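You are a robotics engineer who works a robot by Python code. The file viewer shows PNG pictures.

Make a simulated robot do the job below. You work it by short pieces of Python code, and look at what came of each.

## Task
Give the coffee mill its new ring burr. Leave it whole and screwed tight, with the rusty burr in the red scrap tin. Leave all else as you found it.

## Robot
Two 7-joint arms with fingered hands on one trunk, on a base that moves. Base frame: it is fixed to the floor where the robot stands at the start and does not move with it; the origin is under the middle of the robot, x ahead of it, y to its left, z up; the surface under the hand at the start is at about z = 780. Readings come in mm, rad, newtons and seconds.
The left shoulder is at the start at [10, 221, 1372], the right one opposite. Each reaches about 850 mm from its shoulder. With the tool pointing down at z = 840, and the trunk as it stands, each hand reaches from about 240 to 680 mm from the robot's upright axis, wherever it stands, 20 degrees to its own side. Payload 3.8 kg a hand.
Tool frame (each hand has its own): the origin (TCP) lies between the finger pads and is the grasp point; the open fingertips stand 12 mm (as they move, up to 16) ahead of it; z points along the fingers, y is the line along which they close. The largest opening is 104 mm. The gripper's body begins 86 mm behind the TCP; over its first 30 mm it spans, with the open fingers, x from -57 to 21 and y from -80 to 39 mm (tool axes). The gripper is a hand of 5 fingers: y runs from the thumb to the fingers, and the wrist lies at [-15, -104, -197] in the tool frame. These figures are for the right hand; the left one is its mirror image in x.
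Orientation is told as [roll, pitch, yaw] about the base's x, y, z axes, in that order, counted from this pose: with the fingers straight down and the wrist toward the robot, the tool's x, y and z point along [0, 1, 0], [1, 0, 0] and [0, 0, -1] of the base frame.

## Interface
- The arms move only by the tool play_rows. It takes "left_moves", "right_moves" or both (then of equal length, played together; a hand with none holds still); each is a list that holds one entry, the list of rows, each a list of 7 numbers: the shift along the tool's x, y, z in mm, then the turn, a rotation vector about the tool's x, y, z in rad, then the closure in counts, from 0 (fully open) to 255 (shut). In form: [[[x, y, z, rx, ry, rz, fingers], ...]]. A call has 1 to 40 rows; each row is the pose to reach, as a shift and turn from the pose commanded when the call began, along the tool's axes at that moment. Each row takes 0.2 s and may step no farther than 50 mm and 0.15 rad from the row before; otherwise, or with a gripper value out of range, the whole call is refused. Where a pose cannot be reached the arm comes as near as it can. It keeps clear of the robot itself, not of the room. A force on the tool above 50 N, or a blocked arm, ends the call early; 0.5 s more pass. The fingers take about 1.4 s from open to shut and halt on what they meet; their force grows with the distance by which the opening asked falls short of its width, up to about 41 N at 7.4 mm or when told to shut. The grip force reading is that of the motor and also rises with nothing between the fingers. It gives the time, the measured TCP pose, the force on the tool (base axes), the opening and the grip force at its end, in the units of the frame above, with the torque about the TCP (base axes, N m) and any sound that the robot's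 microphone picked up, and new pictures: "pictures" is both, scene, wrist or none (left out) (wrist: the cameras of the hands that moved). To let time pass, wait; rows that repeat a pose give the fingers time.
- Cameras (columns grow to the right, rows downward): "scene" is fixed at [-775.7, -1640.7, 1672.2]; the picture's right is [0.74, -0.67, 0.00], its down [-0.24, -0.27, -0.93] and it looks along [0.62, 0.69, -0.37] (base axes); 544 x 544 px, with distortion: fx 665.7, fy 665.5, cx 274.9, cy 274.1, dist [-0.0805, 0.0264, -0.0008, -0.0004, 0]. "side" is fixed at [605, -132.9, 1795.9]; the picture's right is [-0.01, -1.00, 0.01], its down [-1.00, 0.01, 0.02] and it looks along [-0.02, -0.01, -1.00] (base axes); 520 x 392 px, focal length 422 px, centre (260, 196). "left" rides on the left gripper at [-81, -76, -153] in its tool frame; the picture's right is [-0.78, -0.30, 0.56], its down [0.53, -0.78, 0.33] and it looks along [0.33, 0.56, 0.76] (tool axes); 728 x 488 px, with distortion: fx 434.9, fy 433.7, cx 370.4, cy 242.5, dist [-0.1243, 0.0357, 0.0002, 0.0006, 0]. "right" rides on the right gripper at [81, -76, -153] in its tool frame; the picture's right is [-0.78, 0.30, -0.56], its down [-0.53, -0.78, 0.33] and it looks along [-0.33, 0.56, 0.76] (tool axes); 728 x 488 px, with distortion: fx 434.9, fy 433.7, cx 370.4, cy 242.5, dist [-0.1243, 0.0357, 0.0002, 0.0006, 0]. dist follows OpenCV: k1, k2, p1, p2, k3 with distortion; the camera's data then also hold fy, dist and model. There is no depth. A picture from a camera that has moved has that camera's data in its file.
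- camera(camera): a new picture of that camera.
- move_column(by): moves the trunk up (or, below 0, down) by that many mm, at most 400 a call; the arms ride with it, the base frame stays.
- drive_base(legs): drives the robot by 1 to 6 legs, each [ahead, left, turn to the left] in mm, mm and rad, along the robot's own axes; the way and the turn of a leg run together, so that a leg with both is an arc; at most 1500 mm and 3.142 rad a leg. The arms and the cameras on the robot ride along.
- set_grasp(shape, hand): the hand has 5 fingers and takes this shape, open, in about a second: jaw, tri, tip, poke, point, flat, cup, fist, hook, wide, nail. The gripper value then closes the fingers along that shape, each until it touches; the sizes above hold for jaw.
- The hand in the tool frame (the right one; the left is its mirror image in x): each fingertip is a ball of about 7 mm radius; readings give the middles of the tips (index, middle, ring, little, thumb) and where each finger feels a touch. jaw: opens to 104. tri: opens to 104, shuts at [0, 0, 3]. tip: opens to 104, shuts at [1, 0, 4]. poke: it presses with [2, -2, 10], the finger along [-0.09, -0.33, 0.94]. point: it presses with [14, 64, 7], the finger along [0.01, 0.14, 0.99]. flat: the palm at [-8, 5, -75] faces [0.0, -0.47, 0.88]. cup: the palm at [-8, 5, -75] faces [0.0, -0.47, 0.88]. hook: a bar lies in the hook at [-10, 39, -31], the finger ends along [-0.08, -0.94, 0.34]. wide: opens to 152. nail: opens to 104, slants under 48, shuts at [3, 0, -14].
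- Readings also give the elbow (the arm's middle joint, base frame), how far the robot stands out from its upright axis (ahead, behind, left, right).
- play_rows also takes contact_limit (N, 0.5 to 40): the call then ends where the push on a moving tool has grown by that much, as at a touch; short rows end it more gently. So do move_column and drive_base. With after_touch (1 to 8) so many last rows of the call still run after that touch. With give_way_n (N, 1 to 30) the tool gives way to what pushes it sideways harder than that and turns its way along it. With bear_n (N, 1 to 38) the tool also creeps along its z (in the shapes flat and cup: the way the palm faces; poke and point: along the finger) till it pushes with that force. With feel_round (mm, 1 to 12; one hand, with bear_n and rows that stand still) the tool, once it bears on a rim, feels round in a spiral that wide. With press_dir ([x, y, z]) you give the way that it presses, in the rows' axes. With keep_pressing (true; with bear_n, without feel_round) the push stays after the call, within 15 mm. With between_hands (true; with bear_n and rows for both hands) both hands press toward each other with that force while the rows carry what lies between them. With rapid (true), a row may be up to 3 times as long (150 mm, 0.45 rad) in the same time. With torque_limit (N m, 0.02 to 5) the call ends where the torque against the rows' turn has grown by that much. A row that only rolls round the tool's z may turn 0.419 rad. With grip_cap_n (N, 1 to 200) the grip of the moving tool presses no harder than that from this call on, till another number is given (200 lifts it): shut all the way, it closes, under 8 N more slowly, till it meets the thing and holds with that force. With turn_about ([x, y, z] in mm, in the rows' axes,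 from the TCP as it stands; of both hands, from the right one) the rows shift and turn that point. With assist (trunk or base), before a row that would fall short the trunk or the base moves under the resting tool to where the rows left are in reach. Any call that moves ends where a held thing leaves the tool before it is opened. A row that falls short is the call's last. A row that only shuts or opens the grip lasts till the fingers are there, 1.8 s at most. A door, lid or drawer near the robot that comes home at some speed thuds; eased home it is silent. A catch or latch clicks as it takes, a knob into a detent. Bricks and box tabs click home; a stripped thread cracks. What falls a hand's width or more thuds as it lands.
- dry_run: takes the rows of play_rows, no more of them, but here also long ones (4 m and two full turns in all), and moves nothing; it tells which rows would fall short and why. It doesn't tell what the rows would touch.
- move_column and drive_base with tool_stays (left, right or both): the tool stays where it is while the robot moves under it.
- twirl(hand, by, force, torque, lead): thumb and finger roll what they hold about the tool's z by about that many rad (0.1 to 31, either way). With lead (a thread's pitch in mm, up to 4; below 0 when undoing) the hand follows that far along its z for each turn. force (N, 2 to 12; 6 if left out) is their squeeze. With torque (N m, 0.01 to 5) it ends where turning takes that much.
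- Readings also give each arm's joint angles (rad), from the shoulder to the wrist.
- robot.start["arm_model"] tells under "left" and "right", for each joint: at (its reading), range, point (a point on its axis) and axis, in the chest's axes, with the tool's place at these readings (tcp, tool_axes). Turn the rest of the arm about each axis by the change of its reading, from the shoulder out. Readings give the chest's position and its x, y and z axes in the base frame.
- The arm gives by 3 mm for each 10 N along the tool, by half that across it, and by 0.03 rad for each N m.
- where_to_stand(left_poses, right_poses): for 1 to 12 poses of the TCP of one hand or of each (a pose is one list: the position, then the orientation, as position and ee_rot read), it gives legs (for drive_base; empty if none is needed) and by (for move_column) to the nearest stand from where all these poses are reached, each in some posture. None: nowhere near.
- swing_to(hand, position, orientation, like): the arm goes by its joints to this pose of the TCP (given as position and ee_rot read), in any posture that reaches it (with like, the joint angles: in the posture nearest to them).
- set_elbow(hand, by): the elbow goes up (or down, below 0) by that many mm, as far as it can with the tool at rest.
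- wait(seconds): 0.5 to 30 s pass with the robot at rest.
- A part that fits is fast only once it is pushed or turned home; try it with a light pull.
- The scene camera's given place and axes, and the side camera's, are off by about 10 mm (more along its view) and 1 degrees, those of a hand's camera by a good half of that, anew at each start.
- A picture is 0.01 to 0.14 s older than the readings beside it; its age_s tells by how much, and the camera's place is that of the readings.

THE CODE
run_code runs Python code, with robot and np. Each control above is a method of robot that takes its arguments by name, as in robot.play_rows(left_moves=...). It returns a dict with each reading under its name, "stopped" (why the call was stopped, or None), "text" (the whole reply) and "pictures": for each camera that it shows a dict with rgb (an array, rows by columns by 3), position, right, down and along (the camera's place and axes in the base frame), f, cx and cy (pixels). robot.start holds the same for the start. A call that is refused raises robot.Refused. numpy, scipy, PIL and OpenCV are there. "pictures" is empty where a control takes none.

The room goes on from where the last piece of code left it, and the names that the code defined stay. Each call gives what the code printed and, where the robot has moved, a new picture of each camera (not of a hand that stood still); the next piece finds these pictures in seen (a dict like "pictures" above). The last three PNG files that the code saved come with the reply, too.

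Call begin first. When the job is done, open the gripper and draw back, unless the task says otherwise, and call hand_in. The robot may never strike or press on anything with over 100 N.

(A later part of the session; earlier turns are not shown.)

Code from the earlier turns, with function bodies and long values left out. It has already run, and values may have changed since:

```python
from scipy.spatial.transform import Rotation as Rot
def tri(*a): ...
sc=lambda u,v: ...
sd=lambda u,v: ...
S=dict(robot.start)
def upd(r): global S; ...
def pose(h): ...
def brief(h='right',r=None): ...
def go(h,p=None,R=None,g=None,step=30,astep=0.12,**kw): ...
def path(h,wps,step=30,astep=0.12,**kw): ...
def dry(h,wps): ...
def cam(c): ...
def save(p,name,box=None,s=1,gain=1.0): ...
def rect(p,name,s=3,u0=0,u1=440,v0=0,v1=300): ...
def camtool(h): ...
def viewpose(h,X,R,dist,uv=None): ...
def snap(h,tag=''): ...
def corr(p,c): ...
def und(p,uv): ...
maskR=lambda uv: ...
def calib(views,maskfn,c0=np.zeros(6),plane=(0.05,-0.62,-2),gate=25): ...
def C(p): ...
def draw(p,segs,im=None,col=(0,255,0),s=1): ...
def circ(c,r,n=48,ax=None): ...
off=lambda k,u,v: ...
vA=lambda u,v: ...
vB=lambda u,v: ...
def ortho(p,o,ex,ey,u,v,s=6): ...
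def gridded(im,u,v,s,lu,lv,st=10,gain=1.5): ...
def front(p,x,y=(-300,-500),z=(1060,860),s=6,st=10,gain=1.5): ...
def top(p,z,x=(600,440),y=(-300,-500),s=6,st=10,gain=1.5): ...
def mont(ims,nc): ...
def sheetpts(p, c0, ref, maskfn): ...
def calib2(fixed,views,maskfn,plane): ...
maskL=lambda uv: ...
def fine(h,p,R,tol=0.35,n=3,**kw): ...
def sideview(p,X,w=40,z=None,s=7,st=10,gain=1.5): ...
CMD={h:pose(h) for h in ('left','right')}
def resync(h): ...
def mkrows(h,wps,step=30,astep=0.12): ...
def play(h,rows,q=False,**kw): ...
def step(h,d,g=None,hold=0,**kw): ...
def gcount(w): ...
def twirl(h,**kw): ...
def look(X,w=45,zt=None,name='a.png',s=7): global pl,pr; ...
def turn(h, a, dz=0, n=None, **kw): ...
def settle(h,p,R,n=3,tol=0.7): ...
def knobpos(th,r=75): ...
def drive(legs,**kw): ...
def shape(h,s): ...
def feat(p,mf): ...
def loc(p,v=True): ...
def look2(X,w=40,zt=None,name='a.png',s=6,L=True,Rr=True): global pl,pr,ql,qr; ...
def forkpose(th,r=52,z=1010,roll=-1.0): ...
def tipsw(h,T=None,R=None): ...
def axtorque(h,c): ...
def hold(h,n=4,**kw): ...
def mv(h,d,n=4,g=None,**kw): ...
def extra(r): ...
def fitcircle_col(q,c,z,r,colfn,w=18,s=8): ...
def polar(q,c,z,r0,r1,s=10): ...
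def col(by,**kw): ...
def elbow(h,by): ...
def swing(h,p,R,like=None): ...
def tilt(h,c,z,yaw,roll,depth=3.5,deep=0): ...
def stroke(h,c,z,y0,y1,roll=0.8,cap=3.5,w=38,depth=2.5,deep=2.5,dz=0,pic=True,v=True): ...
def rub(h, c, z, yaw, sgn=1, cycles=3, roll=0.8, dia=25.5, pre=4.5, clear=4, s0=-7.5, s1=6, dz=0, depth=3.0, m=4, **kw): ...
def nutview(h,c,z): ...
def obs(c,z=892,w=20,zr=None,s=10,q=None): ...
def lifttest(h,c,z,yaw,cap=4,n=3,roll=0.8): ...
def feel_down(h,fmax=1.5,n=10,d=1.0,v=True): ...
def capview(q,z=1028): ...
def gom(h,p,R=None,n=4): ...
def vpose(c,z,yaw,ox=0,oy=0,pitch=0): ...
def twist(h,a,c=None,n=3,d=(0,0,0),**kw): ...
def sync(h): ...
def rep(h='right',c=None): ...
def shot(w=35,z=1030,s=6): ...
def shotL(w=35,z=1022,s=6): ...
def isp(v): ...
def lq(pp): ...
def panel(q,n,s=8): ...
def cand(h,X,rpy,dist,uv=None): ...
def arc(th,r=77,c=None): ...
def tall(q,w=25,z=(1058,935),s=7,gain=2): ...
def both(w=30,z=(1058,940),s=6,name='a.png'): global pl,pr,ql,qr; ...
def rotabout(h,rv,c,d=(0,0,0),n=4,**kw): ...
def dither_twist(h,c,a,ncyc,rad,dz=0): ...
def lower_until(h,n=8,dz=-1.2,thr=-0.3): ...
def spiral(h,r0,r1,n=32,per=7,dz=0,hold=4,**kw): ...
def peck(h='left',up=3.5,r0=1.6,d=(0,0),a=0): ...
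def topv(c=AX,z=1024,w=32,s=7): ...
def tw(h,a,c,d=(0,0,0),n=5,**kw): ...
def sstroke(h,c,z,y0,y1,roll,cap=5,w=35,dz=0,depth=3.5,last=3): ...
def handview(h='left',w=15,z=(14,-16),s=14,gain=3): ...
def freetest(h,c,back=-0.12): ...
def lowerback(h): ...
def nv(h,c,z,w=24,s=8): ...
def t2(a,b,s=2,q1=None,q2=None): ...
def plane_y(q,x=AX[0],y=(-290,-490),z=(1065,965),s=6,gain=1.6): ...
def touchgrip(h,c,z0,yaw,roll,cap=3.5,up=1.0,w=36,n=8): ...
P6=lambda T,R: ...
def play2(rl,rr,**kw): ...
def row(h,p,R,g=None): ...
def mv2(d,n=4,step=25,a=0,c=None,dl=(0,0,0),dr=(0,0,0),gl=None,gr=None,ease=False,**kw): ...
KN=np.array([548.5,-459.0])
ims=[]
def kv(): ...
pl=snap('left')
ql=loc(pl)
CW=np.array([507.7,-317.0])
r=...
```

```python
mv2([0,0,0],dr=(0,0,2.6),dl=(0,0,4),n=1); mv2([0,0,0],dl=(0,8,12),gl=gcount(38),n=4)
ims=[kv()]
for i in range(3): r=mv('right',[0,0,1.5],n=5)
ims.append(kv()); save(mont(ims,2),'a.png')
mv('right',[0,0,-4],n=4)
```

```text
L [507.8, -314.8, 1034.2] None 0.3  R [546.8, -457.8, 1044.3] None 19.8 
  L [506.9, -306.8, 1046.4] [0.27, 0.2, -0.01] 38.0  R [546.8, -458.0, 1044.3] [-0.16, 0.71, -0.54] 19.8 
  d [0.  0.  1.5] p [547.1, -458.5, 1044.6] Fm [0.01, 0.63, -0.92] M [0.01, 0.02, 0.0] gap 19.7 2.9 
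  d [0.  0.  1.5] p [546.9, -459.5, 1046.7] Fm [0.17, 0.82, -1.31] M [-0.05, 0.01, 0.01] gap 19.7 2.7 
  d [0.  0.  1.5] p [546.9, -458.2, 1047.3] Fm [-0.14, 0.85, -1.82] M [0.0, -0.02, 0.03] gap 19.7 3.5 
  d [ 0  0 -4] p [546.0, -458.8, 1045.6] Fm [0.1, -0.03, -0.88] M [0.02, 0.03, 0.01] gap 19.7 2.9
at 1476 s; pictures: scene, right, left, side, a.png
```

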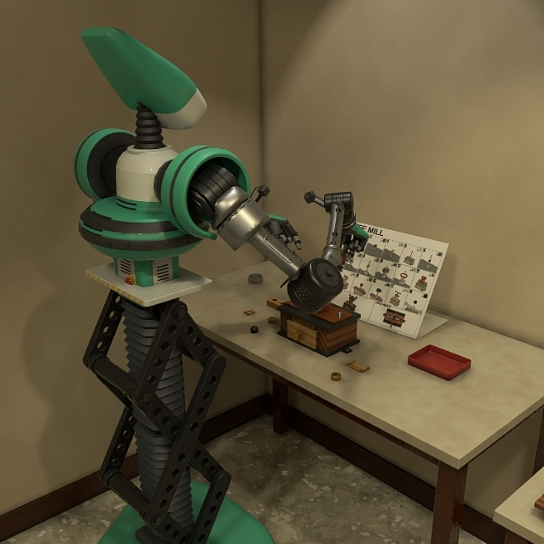

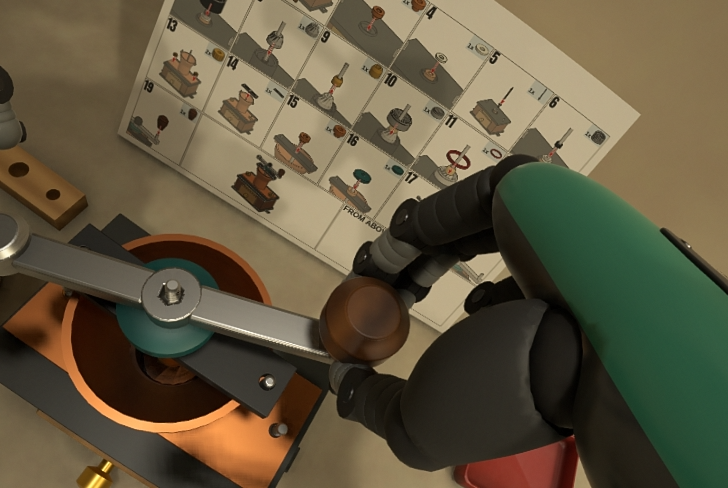

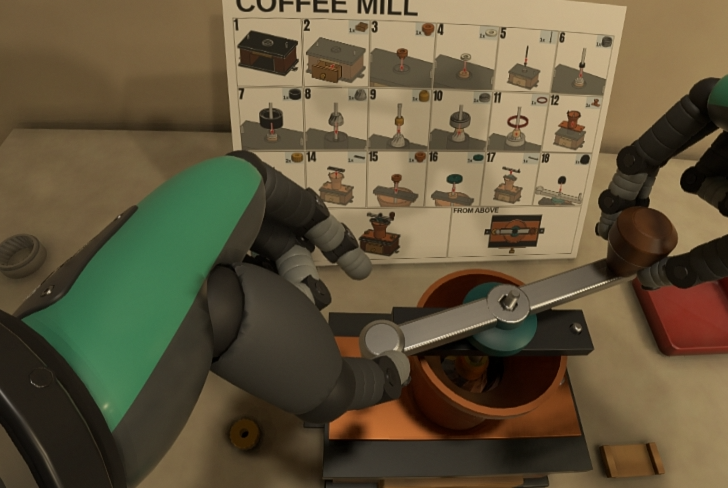

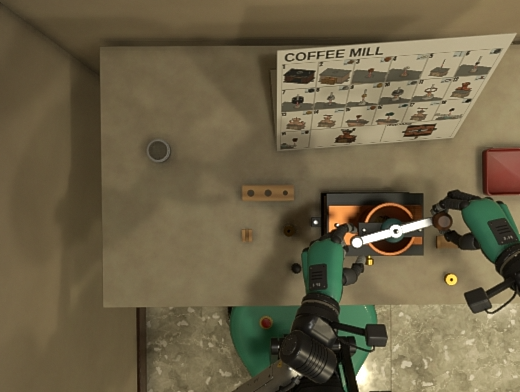

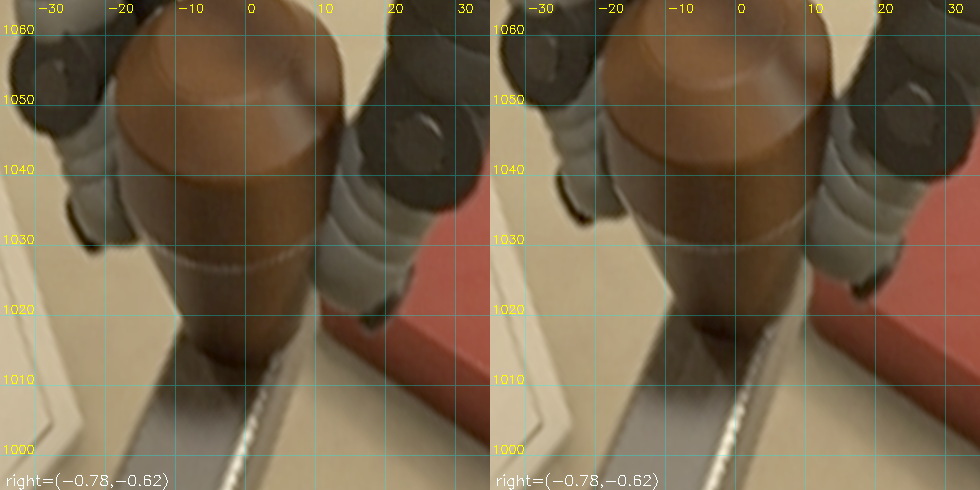

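```python
mv('left',[0,25,25],n=1); mv('right',[0,0,-2.5],n=3)
p,R=CMD['right']; hub=np.array([528.,-388.5,0]); wps=[]
for a in np.linspace(0,-0.27,6)[1:]:
    Q=Rot.from_rotvec([0,0,a]).as_matrix(); wps.append((hub+Q@(p-hub),Q@R))
path('right',wps); mv('right',[0,0,0],g=gcount(46)); sync('right')
shape('left','tri'); play('left',[[0,0,0,0,0,0,gcount(28)]],q=True)
path('right',[tilt('right',(527.5,-462.5),1044,y,0.2) for y in np.linspace(0,0.8,7)]); print(S['right_joint angles'])
pl=snap('left'); ql=loc(pl); pr=snap('right'); qr=loc(pr)
save(mont([top(ql,1015.3,(560,495),(-295,-490),6),top(qr,1015.3,(560,495),(-295,-490),6)],1),'a.png'); save(top(qr,1055.5,(560,495),(-430,-495),6),'b.png')
```

```text
d [ 0 25 25] p [508.2, -281.3, 1071.4] Fm None M [0.0, 0.0, 0.05] gap 38.1 0.1 
  d [ 0.   0.  -2.5] p [546.3, -461.5, 1043.0] Fm [0.21, -0.57, 0.01] M [0.02, 0.01, 0.0] gap 19.7 3.0 
t=1479.2 right p=[527.6, -461.8, 1041.9] rot=[0.203, -0.002, -0.119] F=[0.6, -1.0, 0.0] M=[0.01, -0.01, 0.01] gap=19.2 gf=2.7 stop=None
  d [0 0 0] p [527.2, -461.4, 1041.7] Fm [-0.03, -0.28, -0.06] M [0.0, 0.02, 0.01] gap 47.0 0.0 
t=1489.0 right p=[529.3, -462.0, 1047.0] rot=[0.199, 0.004, 0.8] F=[0.5, -0.6, -0.8] M=[0.01, -0.02, 0.0] gap=47.3 gf=0.1 stop=None
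[0.581, 0.737, -0.475, 1.749, 1.26, -1.33, -0.215]
left n 3994 E [-1.39 -0.11 -1.28] rot [ 0.73  0.75 -0.58] tcp [ 509.49 -281.19 1072.58]
right n 2330 E [-1.03 -0.32  0.68] rot [-1.01  0.64 -1.49] tcp [ 530.33 -461.68 1046.32]
at 1489 s; pictures: scene, right, left, side, a.png, b.png
```

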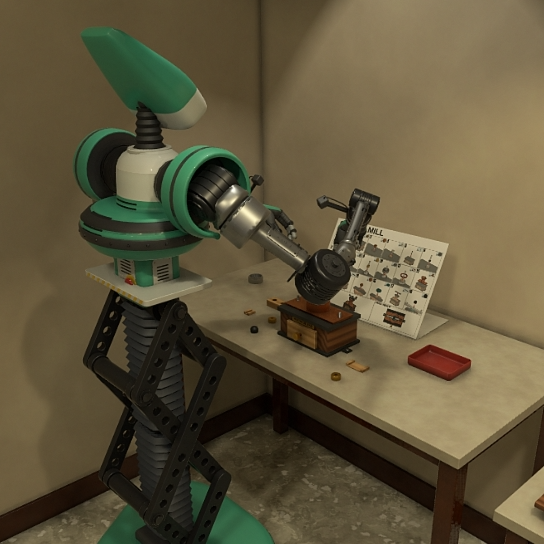

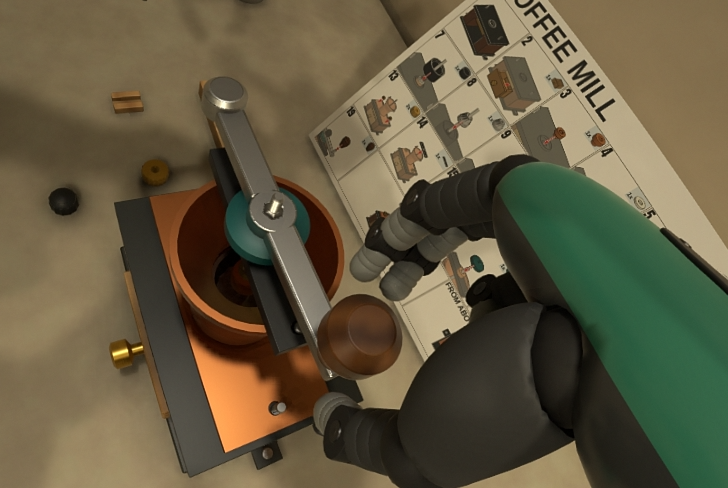

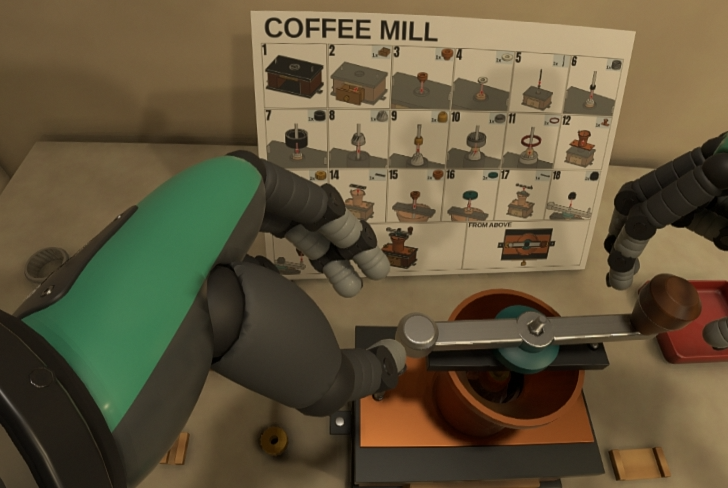

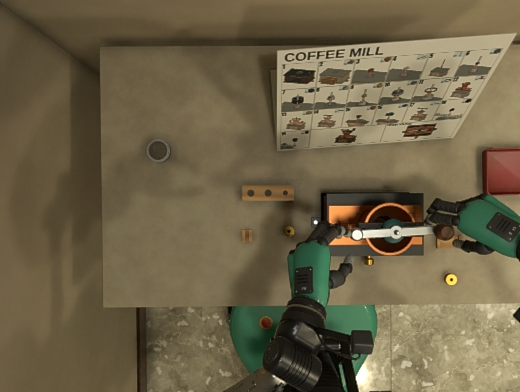

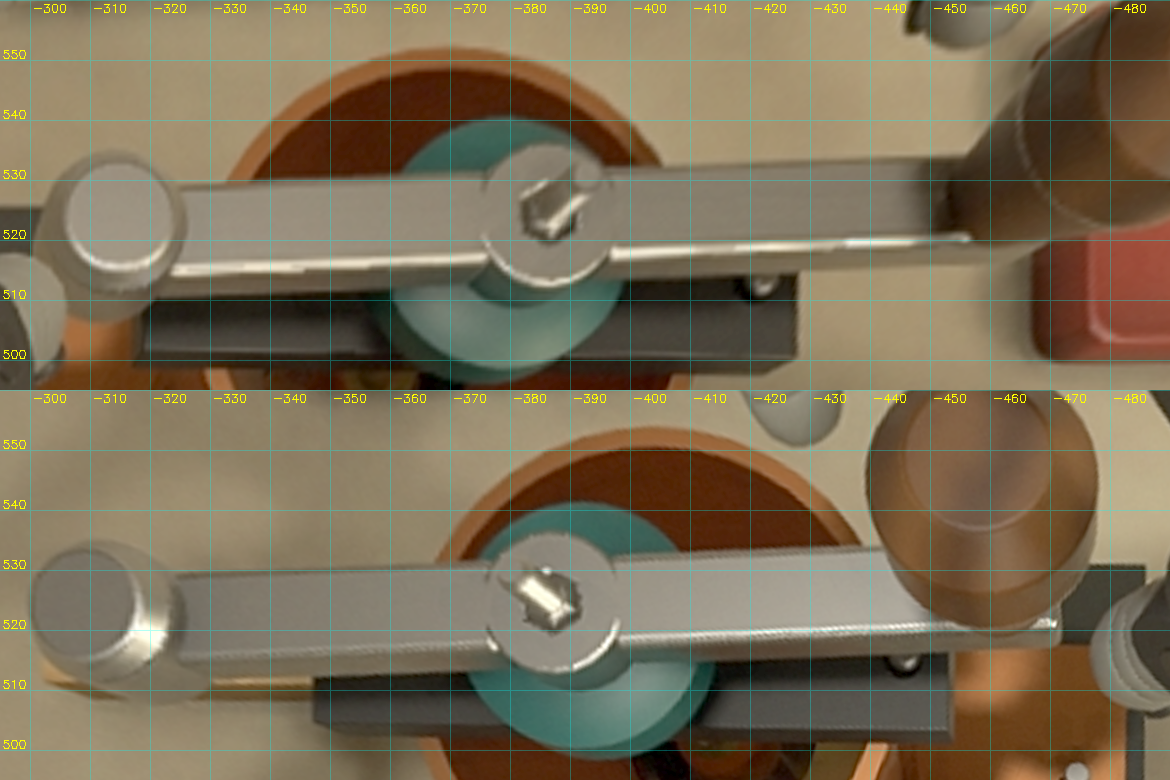

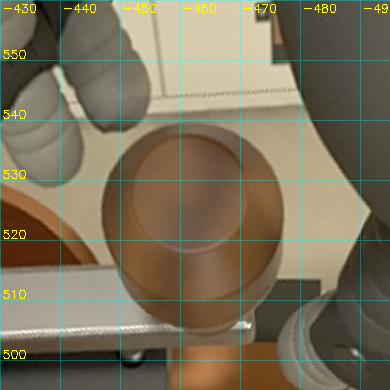

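```python
go('right',*tilt('right',(526.3,-462.6),1036.5,0.8,0.15),q=True); go('right',*tilt('right',(526.3,-462.6),1036.5,0.8,0.15),q=True)
r=mv('right',[0,0,0],g=255,grip_cap_n=4); print(r.get('right_touch'))
LG=np.array([522.5,-342.0])
go('left',*tilt('left',LG+[0,10],1050,0.035,0.1),q=True); print(S['left_joint angles']); go('left',*tilt('left',LG,1030,0.035,0.1),q=True)
go('left',*tilt('left',LG,1009.3,0.035,0.1),step=6,contact_limit=3); go('left',*tilt('left',LG,1009.3,0.035,0.1))
pl=snap('left'); ql=loc(pl); pr=snap('right'); qr=loc(pr)
save(mont([top(ql,1012,(560,495),(-295,-490),6),top(qr,1012,(560,495),(-295,-490),6)],1),'a.png')
```

```text
d [0 0 0] p [527.9, -463.3, 1040.2] Fm [0.04, 0.07, -0.11] M [0.01, 0.02, -0.03] gap 26.6 2.7 
[[7.9, 14.9, 1.1], [-5.0, 14.3, 1.0], None, None, [0.8, -15.0, 0.7]]
[0.724, 0.202, -0.901, 1.827, 0.211, -1.662, 1.021]
t=1496.0 left p=[521.1, -341.0, 1011.8] rot=[-0.101, 0.002, 0.039] F=[0.1, -0.4, -1.1] M=[-0.03, 0.01, -0.01] gap=29.3 gf=0.1 stop=None
t=1496.3 left p=[520.9, -341.1, 1011.8] rot=[-0.101, 0.002, 0.039] F=[0.8, -0.2, 0.0] M=[-0.01, -0.01, -0.02] gap=29.3 gf=0.1 stop=None
left n 2407 E [-0.75 -0.15 -0.95] rot [0.74 0.98 0.65] tcp [ 521.65 -340.95 1012.75]
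right n 2387 E [-0.67  0.49  0.62] rot [-1.02  0.38 -0.5 ] tcp [ 528.57 -463.69 1039.58]
at 1496 s; pictures: scene, right, left, side, a.png
```

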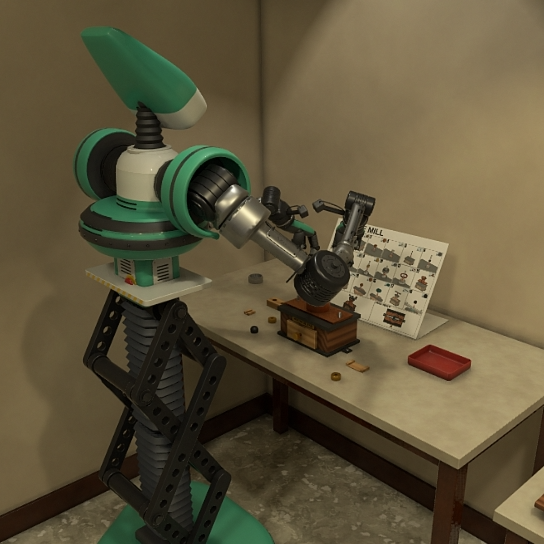

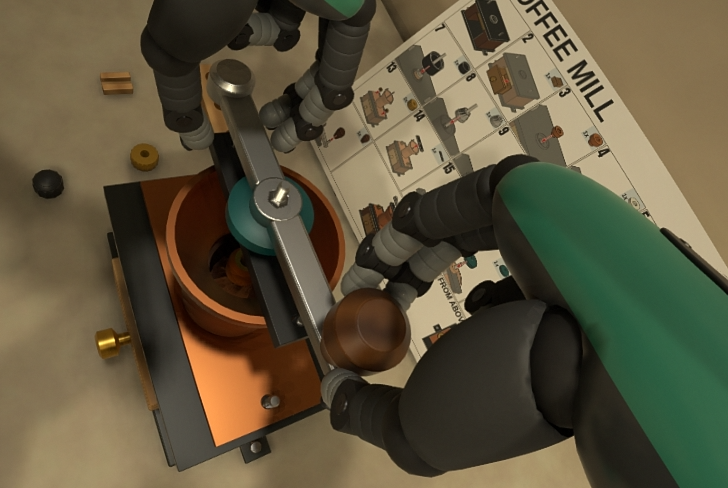

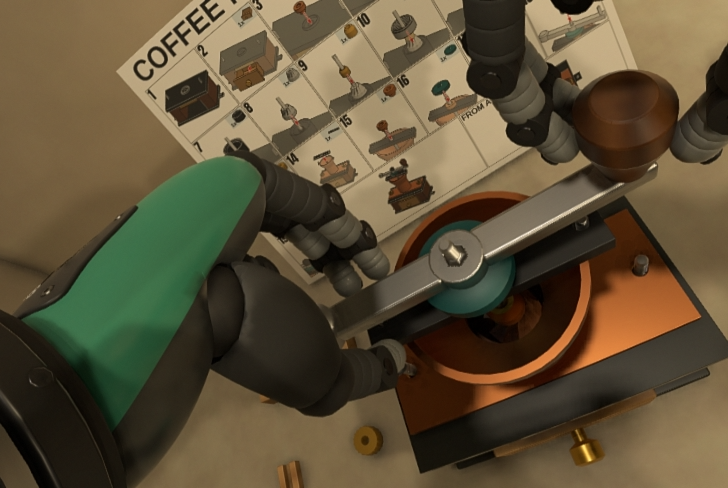

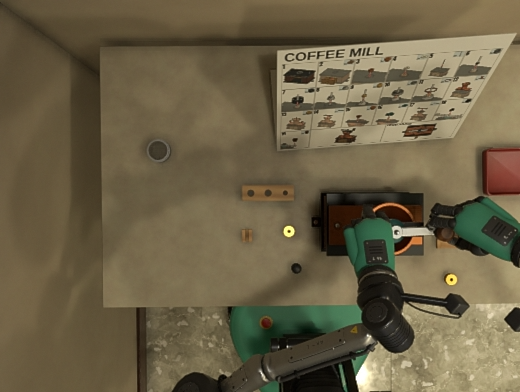

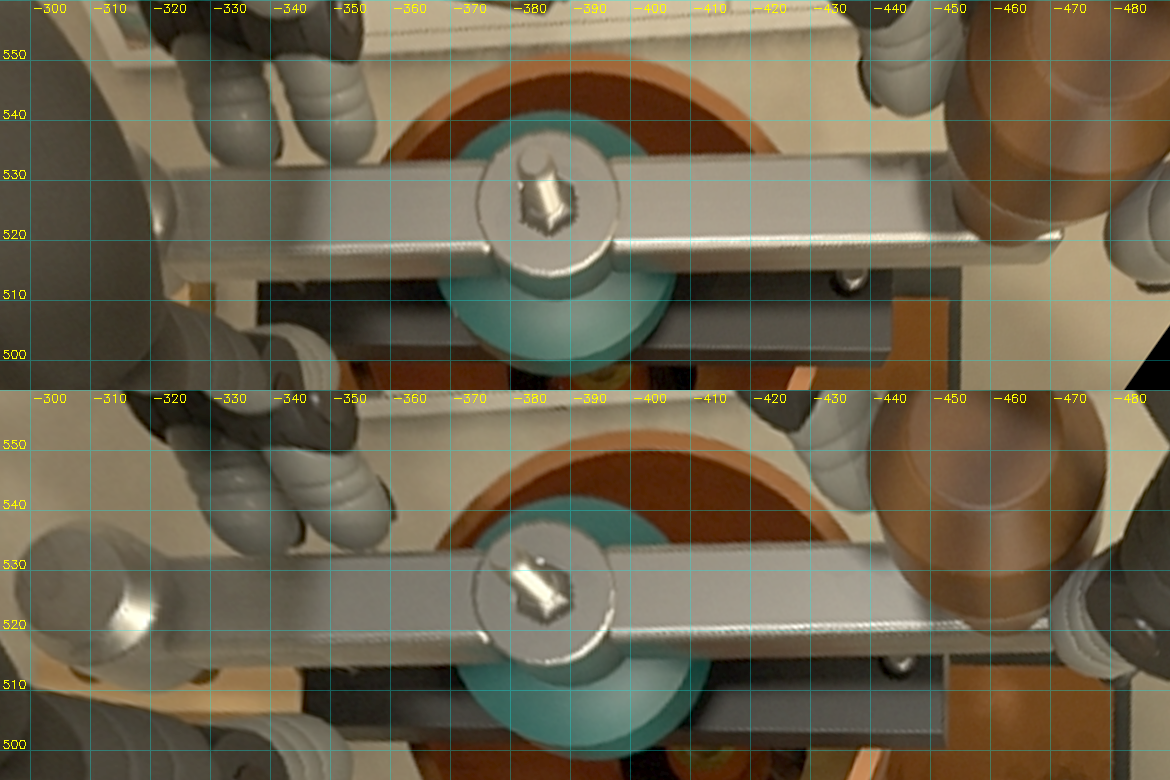

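```python
mv('left',[1.8,0,0],n=2)
r=mv('left',[0,0,0],g=255,grip_cap_n=5); print(r.get('left_touch'))
for i in range(4):
    r=mv2([0,0,1.6],n=5)
    if min(r['left_mean force'][2],r['right_mean force'][2])<-3.5: break
print(r.get('left_touch'),r.get('right_touch'))
pl=snap('left'); ql=loc(pl); save(plane_y(ql,517,y=(-330,-480),z=(1050,975),s=8),'a.png')
```

```text
d [1.8 0.  0. ] p [524.8, -341.5, 1013.1] Fm None M [0.03, 0.0, -0.05] gap 29.3 0.0 
  d [0 0 0] p [525.1, -341.5, 1013.4] Fm [0.3, 0.22, 0.6] M [0.02, 0.03, -0.01] gap 7.0 4.7 
[[-8.2, 5.0, 5.3], [9.3, 4.9, 3.9], None, None, [-0.8, -10.7, 2.7]]
  L [525.0, -341.7, 1013.6] [0.27, -1.17, -0.63] 6.9  R [527.3, -463.0, 1041.1] [-0.07, 1.69, -0.7] 21.5 
  L [524.5, -341.9, 1015.6] [0.4, -0.91, -1.23] 6.9  R [528.5, -462.1, 1042.7] [0.1, 1.07, -1.09] 21.5 
  L [525.3, -342.0, 1015.2] [0.09, -1.01, -1.5] 6.8  R [526.5, -463.1, 1044.0] [-0.14, 0.72, -0.98] 21.5 
  L [525.2, -343.0, 1019.2] [0.28, -1.44, -1.3] 6.8  R [528.0, -463.4, 1045.9] [-0.17, 1.57, -1.35] 20.6 
[[-9.1, 5.5, 5.2], [8.3, 5.0, 3.8], None, None, [-0.1, -11.1, 3.4]] [[7.5, 13.8, 1.5], [-6.0, 12.6, 2.9], None, None, [1.8, -15.5, -0.2]]
left n 2693 E [-1.2  -0.1   0.52] rot [0.93 0.06 0.12] tcp [ 526.4  -342.9  1018.68]
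at 1503 s; pictures: scene, right, left, side, a.png
```

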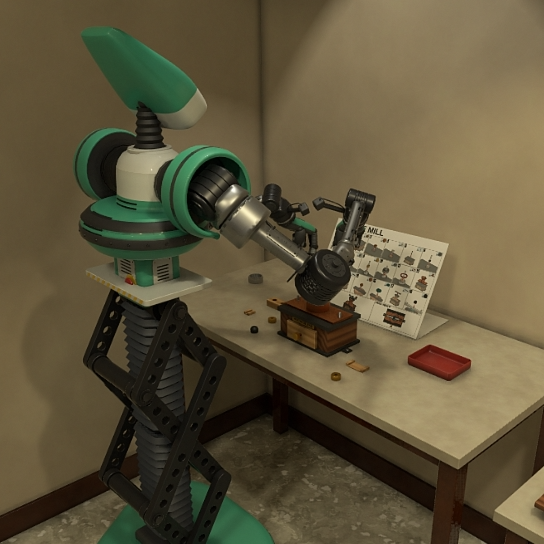

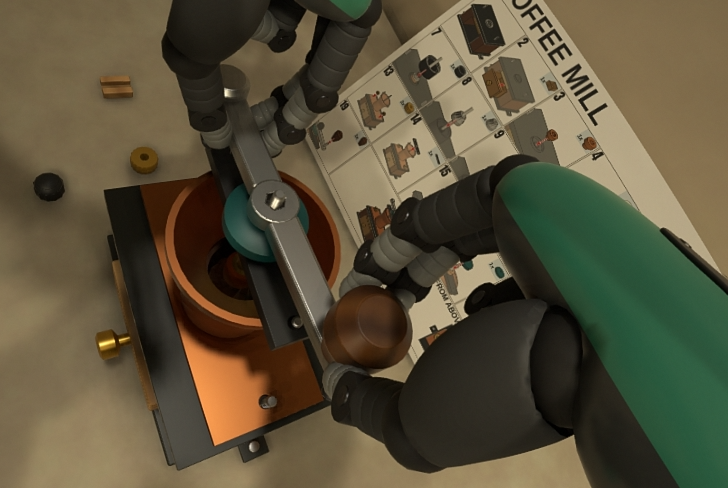

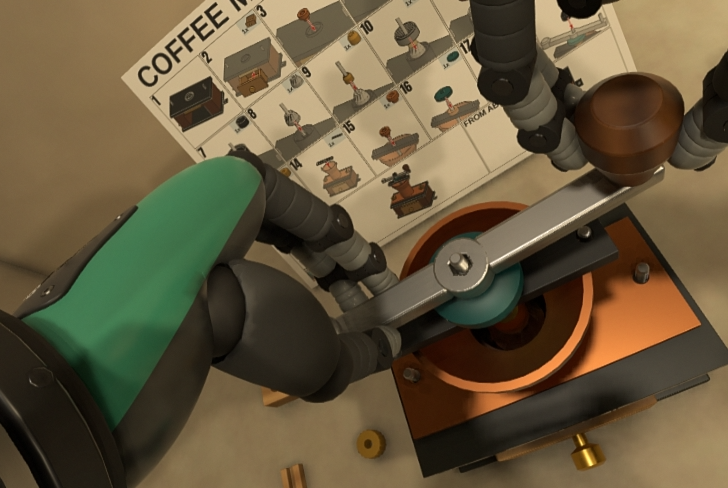

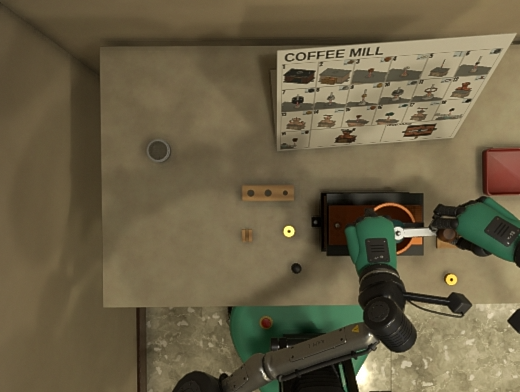

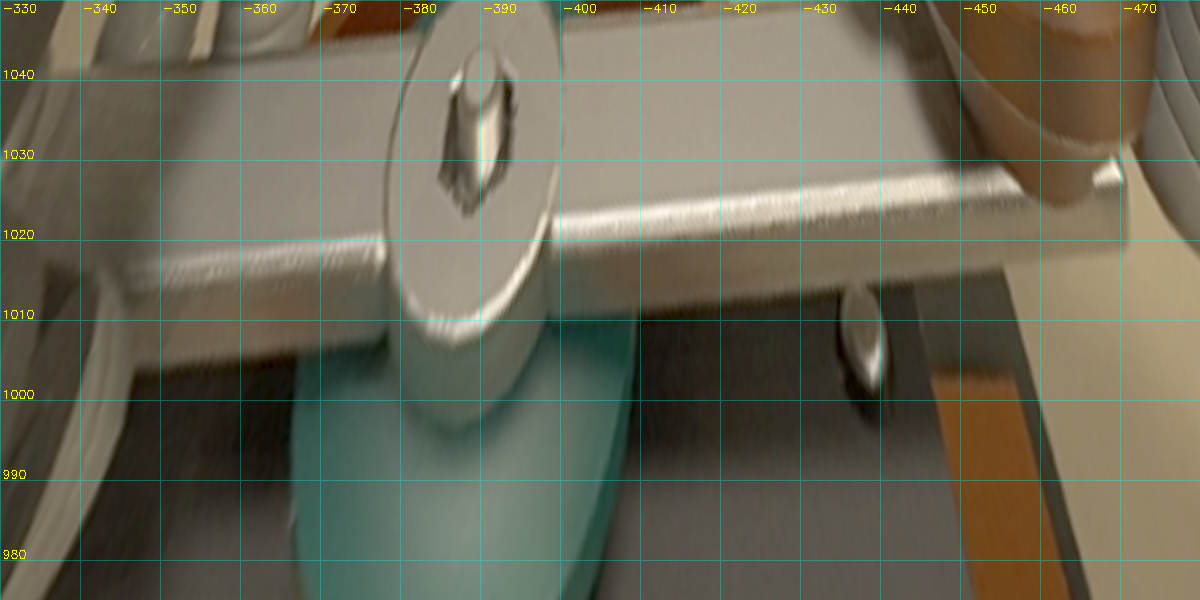

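```python
for i in range(8):
    r=mv2([0,0,3 if i<4 else 4],n=3)
    if r['left_mean force'][2]+r['right_mean force'][2]<-4.3: print('binding'); break
print(r.get('left_touch'),r.get('right_touch'))
CRANK_REL={h:pose(h) for h in('left','right')}
```

```text
L [525.2, -340.9, 1021.9] [0.09, -1.9, -1.69] 6.8  R [527.5, -462.0, 1047.8] [0.15, 1.37, -0.72] 20.6 
  L [525.7, -342.1, 1025.2] [-0.3, -1.56, -0.91] 8.1  R [527.0, -463.8, 1053.1] [0.02, 1.18, -1.43] 20.6 
  L [525.5, -342.7, 1027.4] [-0.23, -1.7, -1.2] 8.1  R [527.9, -463.3, 1055.3] [-0.15, 1.74, -1.16] 20.5 
  L [525.1, -342.0, 1030.3] [0.31, -0.99, -1.19] 7.4  R [526.7, -464.2, 1058.1] [0.04, 1.11, -1.33] 20.4 
  L [525.0, -341.9, 1034.5] [0.17, -1.1, -1.64] 7.4  R [528.2, -463.3, 1061.7] [0.09, 1.23, -1.6] 20.4 
  L [523.9, -342.8, 1039.1] [-0.3, -0.87, -1.08] 7.4  R [528.0, -462.9, 1066.2] [-0.07, 1.0, -1.25] 20.4 
  L [524.7, -341.3, 1043.1] [-0.06, -0.57, -1.01] 7.4  R [528.6, -462.8, 1070.0] [-0.16, 0.93, -1.22] 20.4 
  L [526.0, -341.7, 1046.4] [0.16, -0.73, -0.9] 7.4  R [527.6, -464.4, 1075.6] [-0.28, 1.02, -0.85] 20.4 
[[-9.2, 5.1, 4.5], [8.3, 4.7, 4.1], None, None, [-0.3, -11.6, 2.8]] [[8.0, 14.0, 1.8], [-6.6, 12.4, 2.2], None, None, [0.9, -15.0, -1.3]]
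at 1510 s; pictures: scene, right, left, side
```

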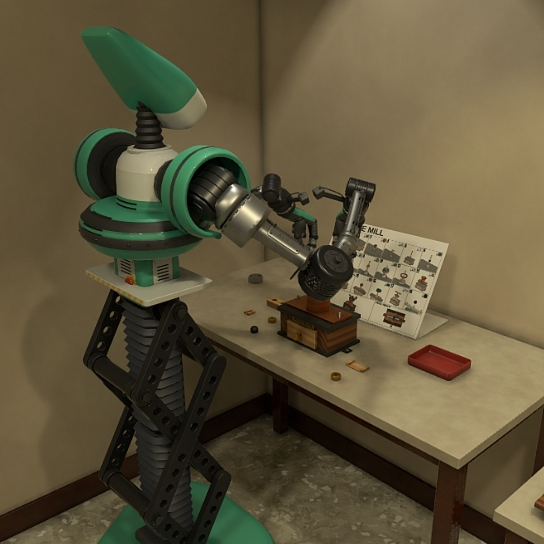

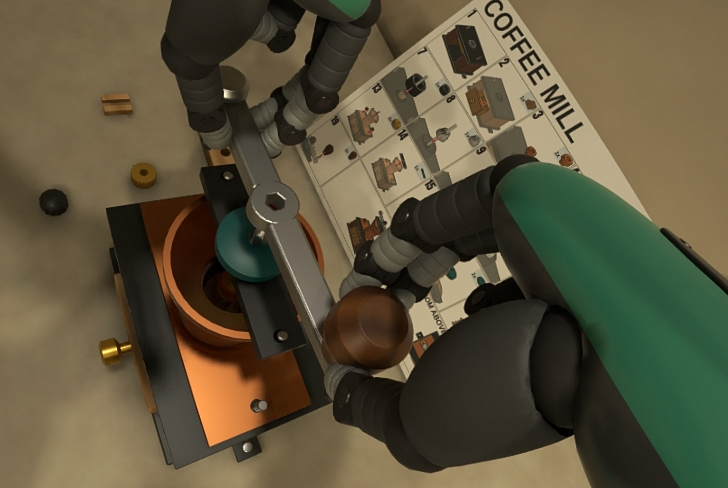

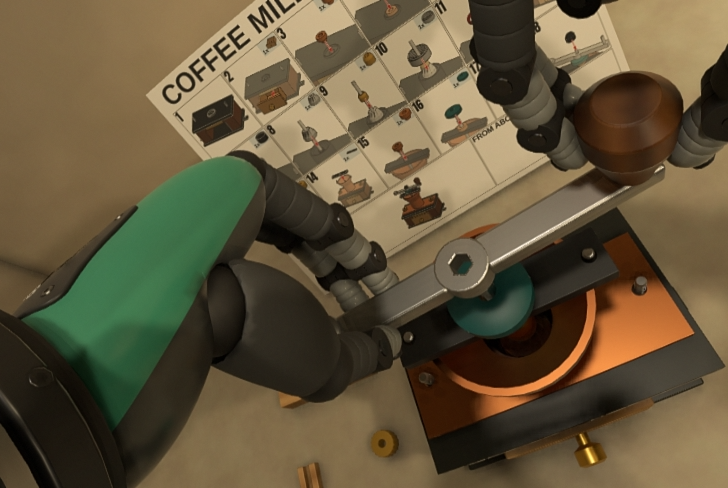

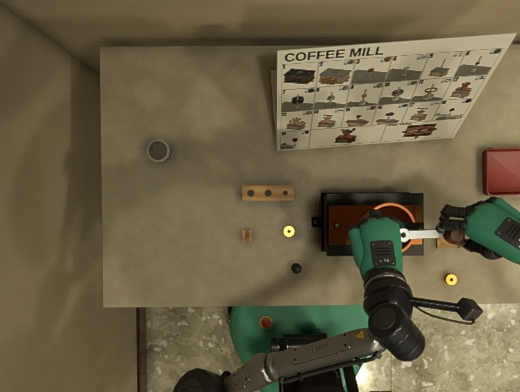

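```python
mv2([0,0,6],n=1); mv2([-100,0,0],step=12,ease=True,n=3)
def dry2(ds,step=45):
    out={}
    for h in('left','right'):
        p,R=CMD[h]; wps=[]; 
        cur=np.zeros(3); rows=[]
        for d in ds:
            d=np.array(d,float); m=max(1,int(np.ceil(np.linalg.norm(d)/step)))
            rows+=[row(h,p+cur+d*i/m,R) for i in range(1,m+1)]; cur=cur+d
        out[h+'_moves']=[rows]
    print(robot.dry_run(**out)['text'][:600])
dry2([(-40,-198,-60),(0,0,-193)]); print(S['left_joint angles'],S['right_joint angles'],S['trunk travel left (down, up)'])
```

```text
L [525.6, -340.7, 1052.5] None 7.4  R [526.5, -464.3, 1080.5] None 20.4 
  L [425.0, -341.1, 1052.3] [-0.03, -1.94, -1.01] 7.3  R [428.2, -464.2, 1081.7] [-0.35, 2.22, -1.49] 20.0 
left hand would fall short: row 9, 10 (row 9: the arm would meet the robot's body; short by 19.0 mm and 0.0 rad; the last pose is in reach with the trunk moved by -100.0 mm; with assist the robot looks for a place from which the rows are in reach)
left fingertips at the last pose, as now bent (base frame): [[394.0, -549.0, 796.0], [394.0, -531.0, 795.0], [378.0, -508.0, 861.0], [377.0, -496.0, 865.0], [370.0, -540.0, 797.0]]
right fingertips at the last pose, as now bent (base frame): [[393.0, -642.0, 826.0], [405.0, -656.0, 824.0], [408.0, -690.0, 886.0], [416.0, -699.0, 890.0], [374.0, -674.
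[0.623, 0.25, -1.026, 2.128, 0.129, -1.834, 1.169] [0.314, 1.009, -0.305, 2.22, 1.307, -1.278, 0.005] [-393.0, 64.0]
at 1513 s; pictures: scene, right, left, side
```

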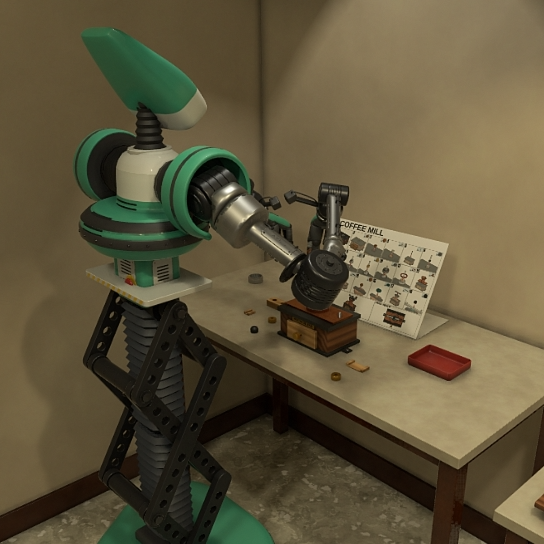

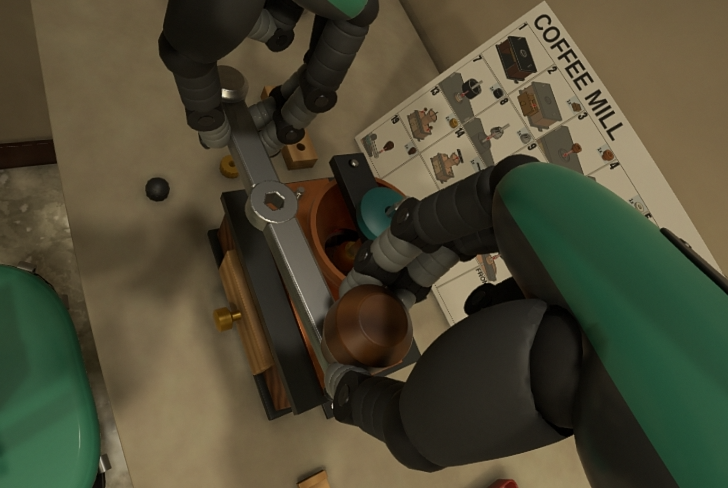

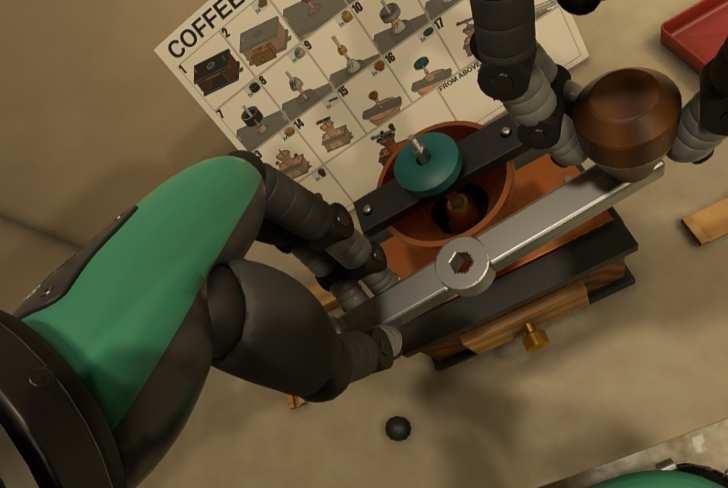

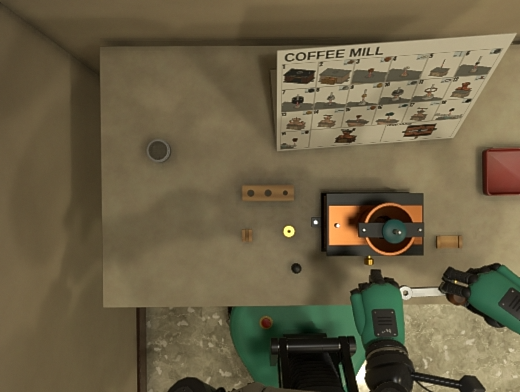

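```python
mv2([-30,-198,-60],step=14,ease=True,n=3)
col(-110); mv2([0,0,0],n=4)
dry2([(-9,0,-85)])
pl=snap('left'); pr=snap('right'); print(S['left_touch'],S['right_touch'])
```

```text
L [394.2, -540.8, 993.1] [-0.02, -1.28, -1.43] 6.3  R [397.6, -661.4, 1019.9] [-0.33, 0.92, -1.18] 19.9 
[-283.0, 174.0] [42.0, -298.3, 1210.6] None
  L [394.3, -538.5, 883.2] [0.22, -1.6, -1.15] 7.1  R [398.4, -661.3, 911.1] [-0.32, 1.67, -1.51] 20.5 
every row is in reach
left fingertips at the last pose, as now bent (base frame): [[394.0, -548.0, 794.0], [395.0, -530.0, 793.0], [379.0, -508.0, 859.0], [377.0, -496.0, 863.0], [370.0, -539.0, 795.0]]
right fingertips at the last pose, as now bent (base frame): [[394.0, -642.0, 824.0], [405.0, -657.0, 822.0], [409.0, -690.0, 884.0], [417.0, -699.0, 888.0], [375.0, -674.0, 823.0]]
[[-9.6, 4.7, 5.1], [8.9, 5.2, 4.2], None, None, [1.1, -10.5, 2.7]] [[7.8, 14.9, 1.2], [-5.7, 12.4, 2.2], None, None, [1.1, -14.8, -1.2]]
at 1519 s; pictures: scene, right, left, side
```

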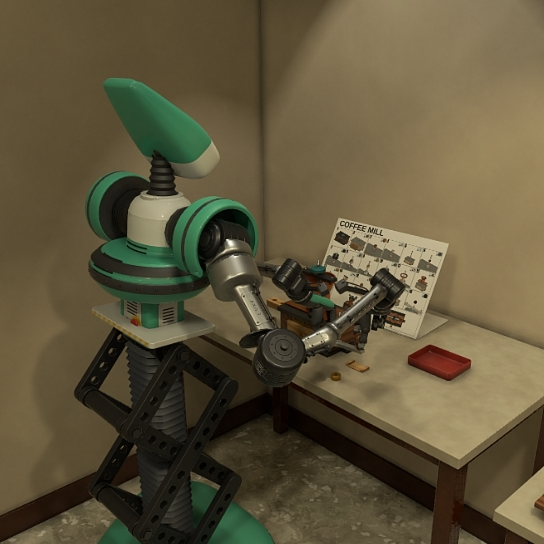

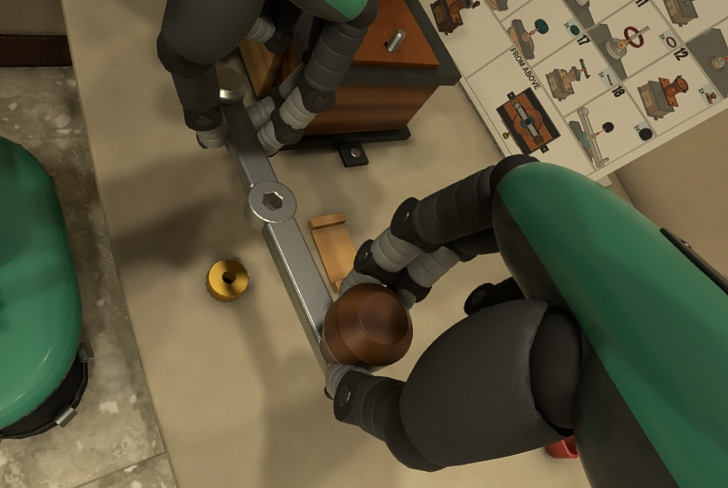

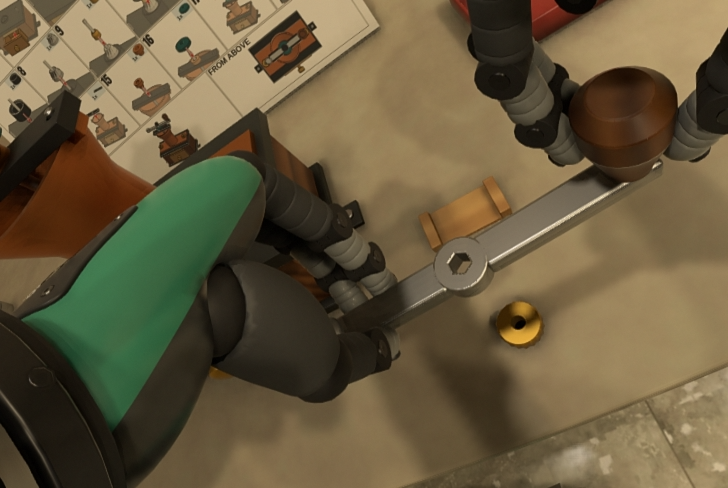

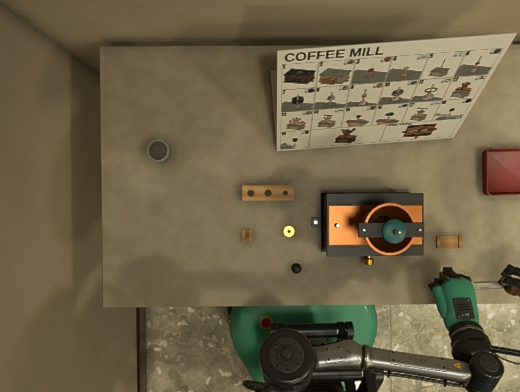

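```python
mv2([-8,-2,-72],step=10,ease=True,n=3)
pl=snap('left'); ql=C(pl); pr=snap('right'); qr=C(pr)
zt=S['left_position'][2]+1.5
save(mont([top(ql,zt,(420,355),(-540,-640),6),top(ql,792,(420,355),(-540,-640),6),top(qr,zt,(420,355),(-540,-640),6),top(qr,792,(420,355),(-540,-640),6)],2),'a.png')
```

```text
L [385.7, -540.0, 811.3] [0.13, -1.18, -1.22] 7.0  R [389.8, -663.3, 837.4] [-0.41, 1.2, -1.09] 20.5
at 1521 s; pictures: scene, right, left, side, a.png
```

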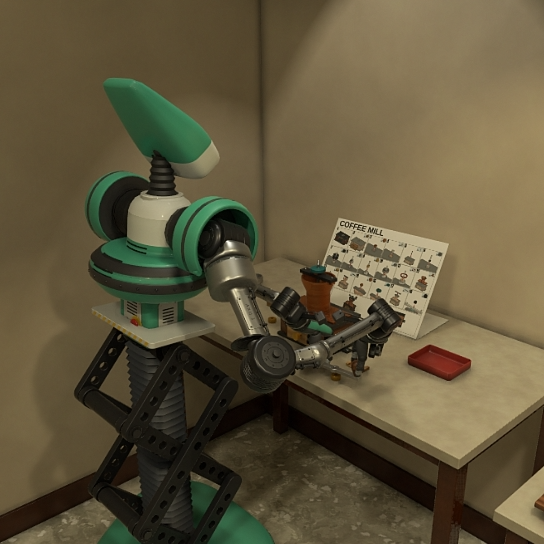

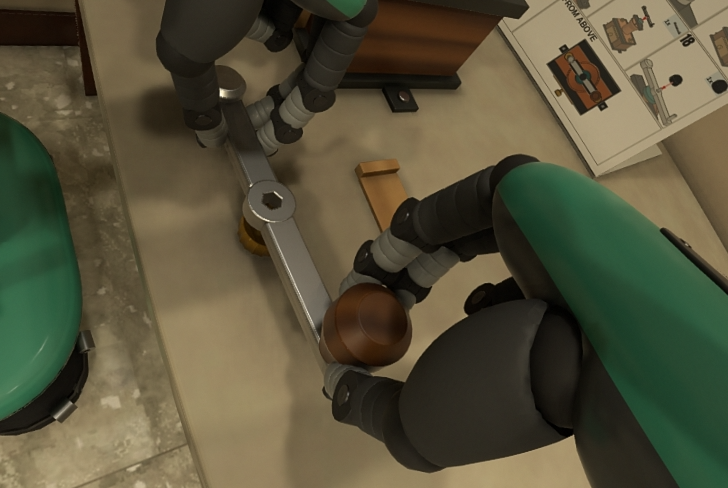

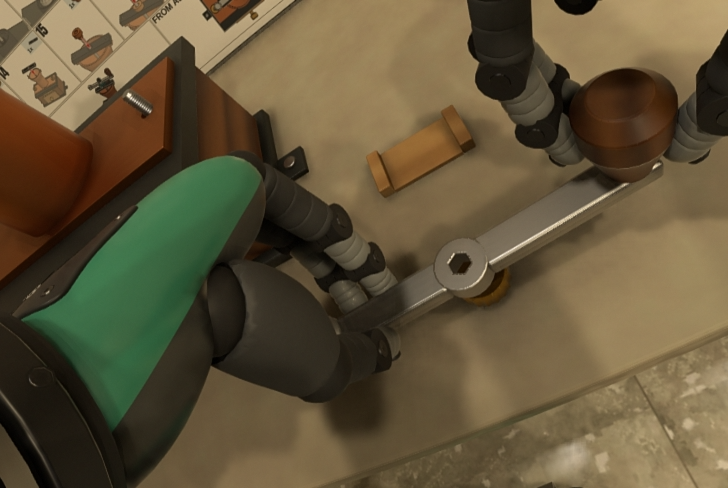

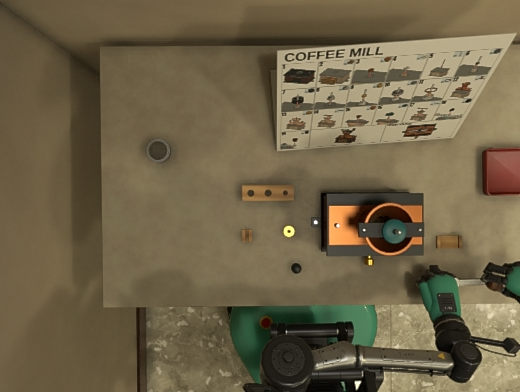

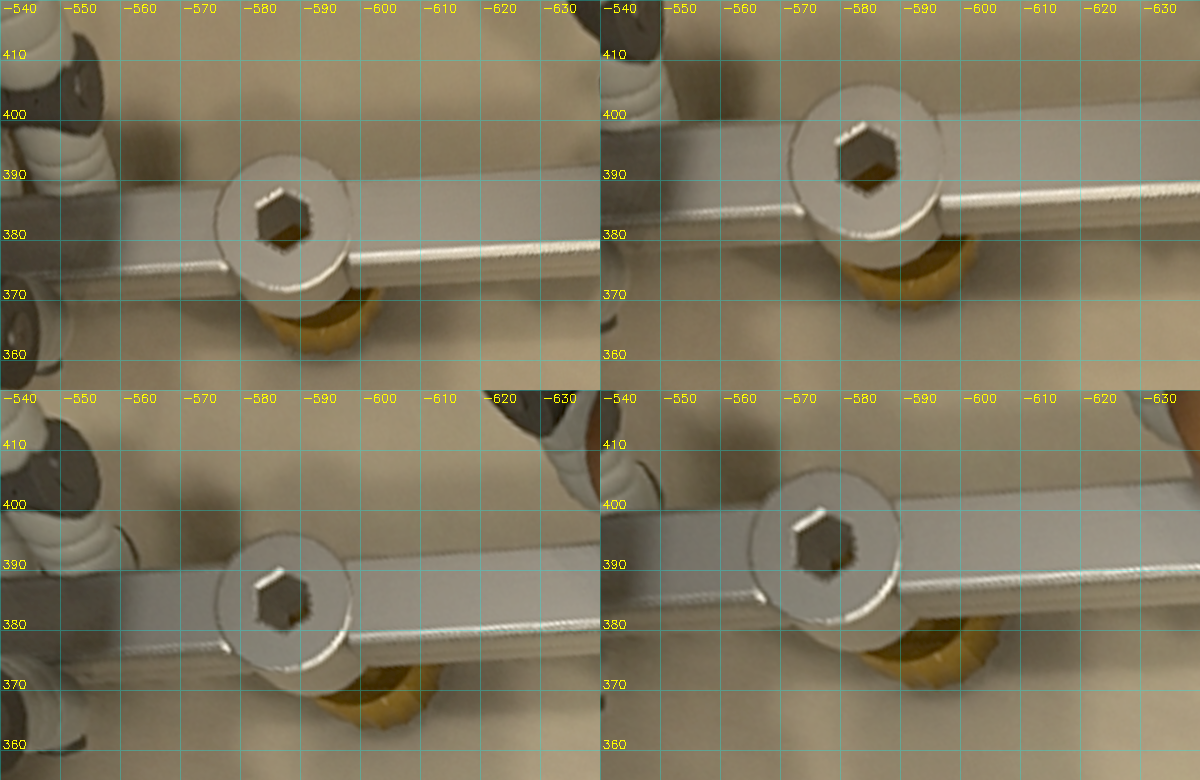

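```python
mv2([2.5,0,-6],n=2)
for i in range(8):
    r=mv2([0,0,-1.2],n=3)
    if r['left_mean force'][2]+r['right_mean force'][2]>-0.5: break
CRANK_DOWN={h:pose(h) for h in('left','right')}
mv2([0,0,0],gl=gcount(30),gr=gcount(46),n=4)
pl=snap('left'); pr=snap('right')
mv2([0,0,45],n=1,step=15)
pr=snap('right'); save(top(C(pr),802,(420,355),(-495,-690),6),'a.png')
```

```text
L [389.9, -542.0, 804.0] None 7.0  R [392.5, -663.4, 832.3] None 20.5 
  L [388.8, -541.6, 804.1] [0.3, -1.32, -1.29] 7.0  R [391.3, -663.1, 832.5] [-0.41, 1.27, -1.37] 20.5 
  L [388.7, -541.4, 802.7] [-0.02, -0.69, -1.66] 7.0  R [392.4, -663.5, 830.9] [-0.2, 0.88, -1.5] 20.5 
  L [388.3, -541.4, 801.5] [0.19, -1.12, -1.49] 7.0  R [392.8, -664.0, 829.3] [0.12, 1.34, -1.4] 20.5 
  L [388.0, -542.2, 800.1] [0.11, -1.85, -1.45] 7.0  R [392.4, -663.6, 829.1] [-0.15, 1.25, -1.42] 20.5 
  L [387.9, -542.3, 799.6] [0.51, -0.58, -0.13] 7.1  R [391.2, -663.2, 827.3] [-0.14, 1.03, -0.76] 20.5 
  L [388.5, -541.7, 797.9] [0.37, -0.48, 2.52] 7.1  R [392.9, -663.2, 826.5] [-0.17, -0.04, 0.08] 17.1 
  L [388.9, -541.7, 797.5] [-0.01, -0.17, 0.41] 32.8  R [391.5, -662.9, 827.2] [-0.03, -0.01, -0.08] 46.3 
  L [387.3, -541.2, 842.5] None 32.8  R [392.5, -663.5, 870.7] None 46.3
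at 1529 s; pictures: scene, right, left, side, a.png
```

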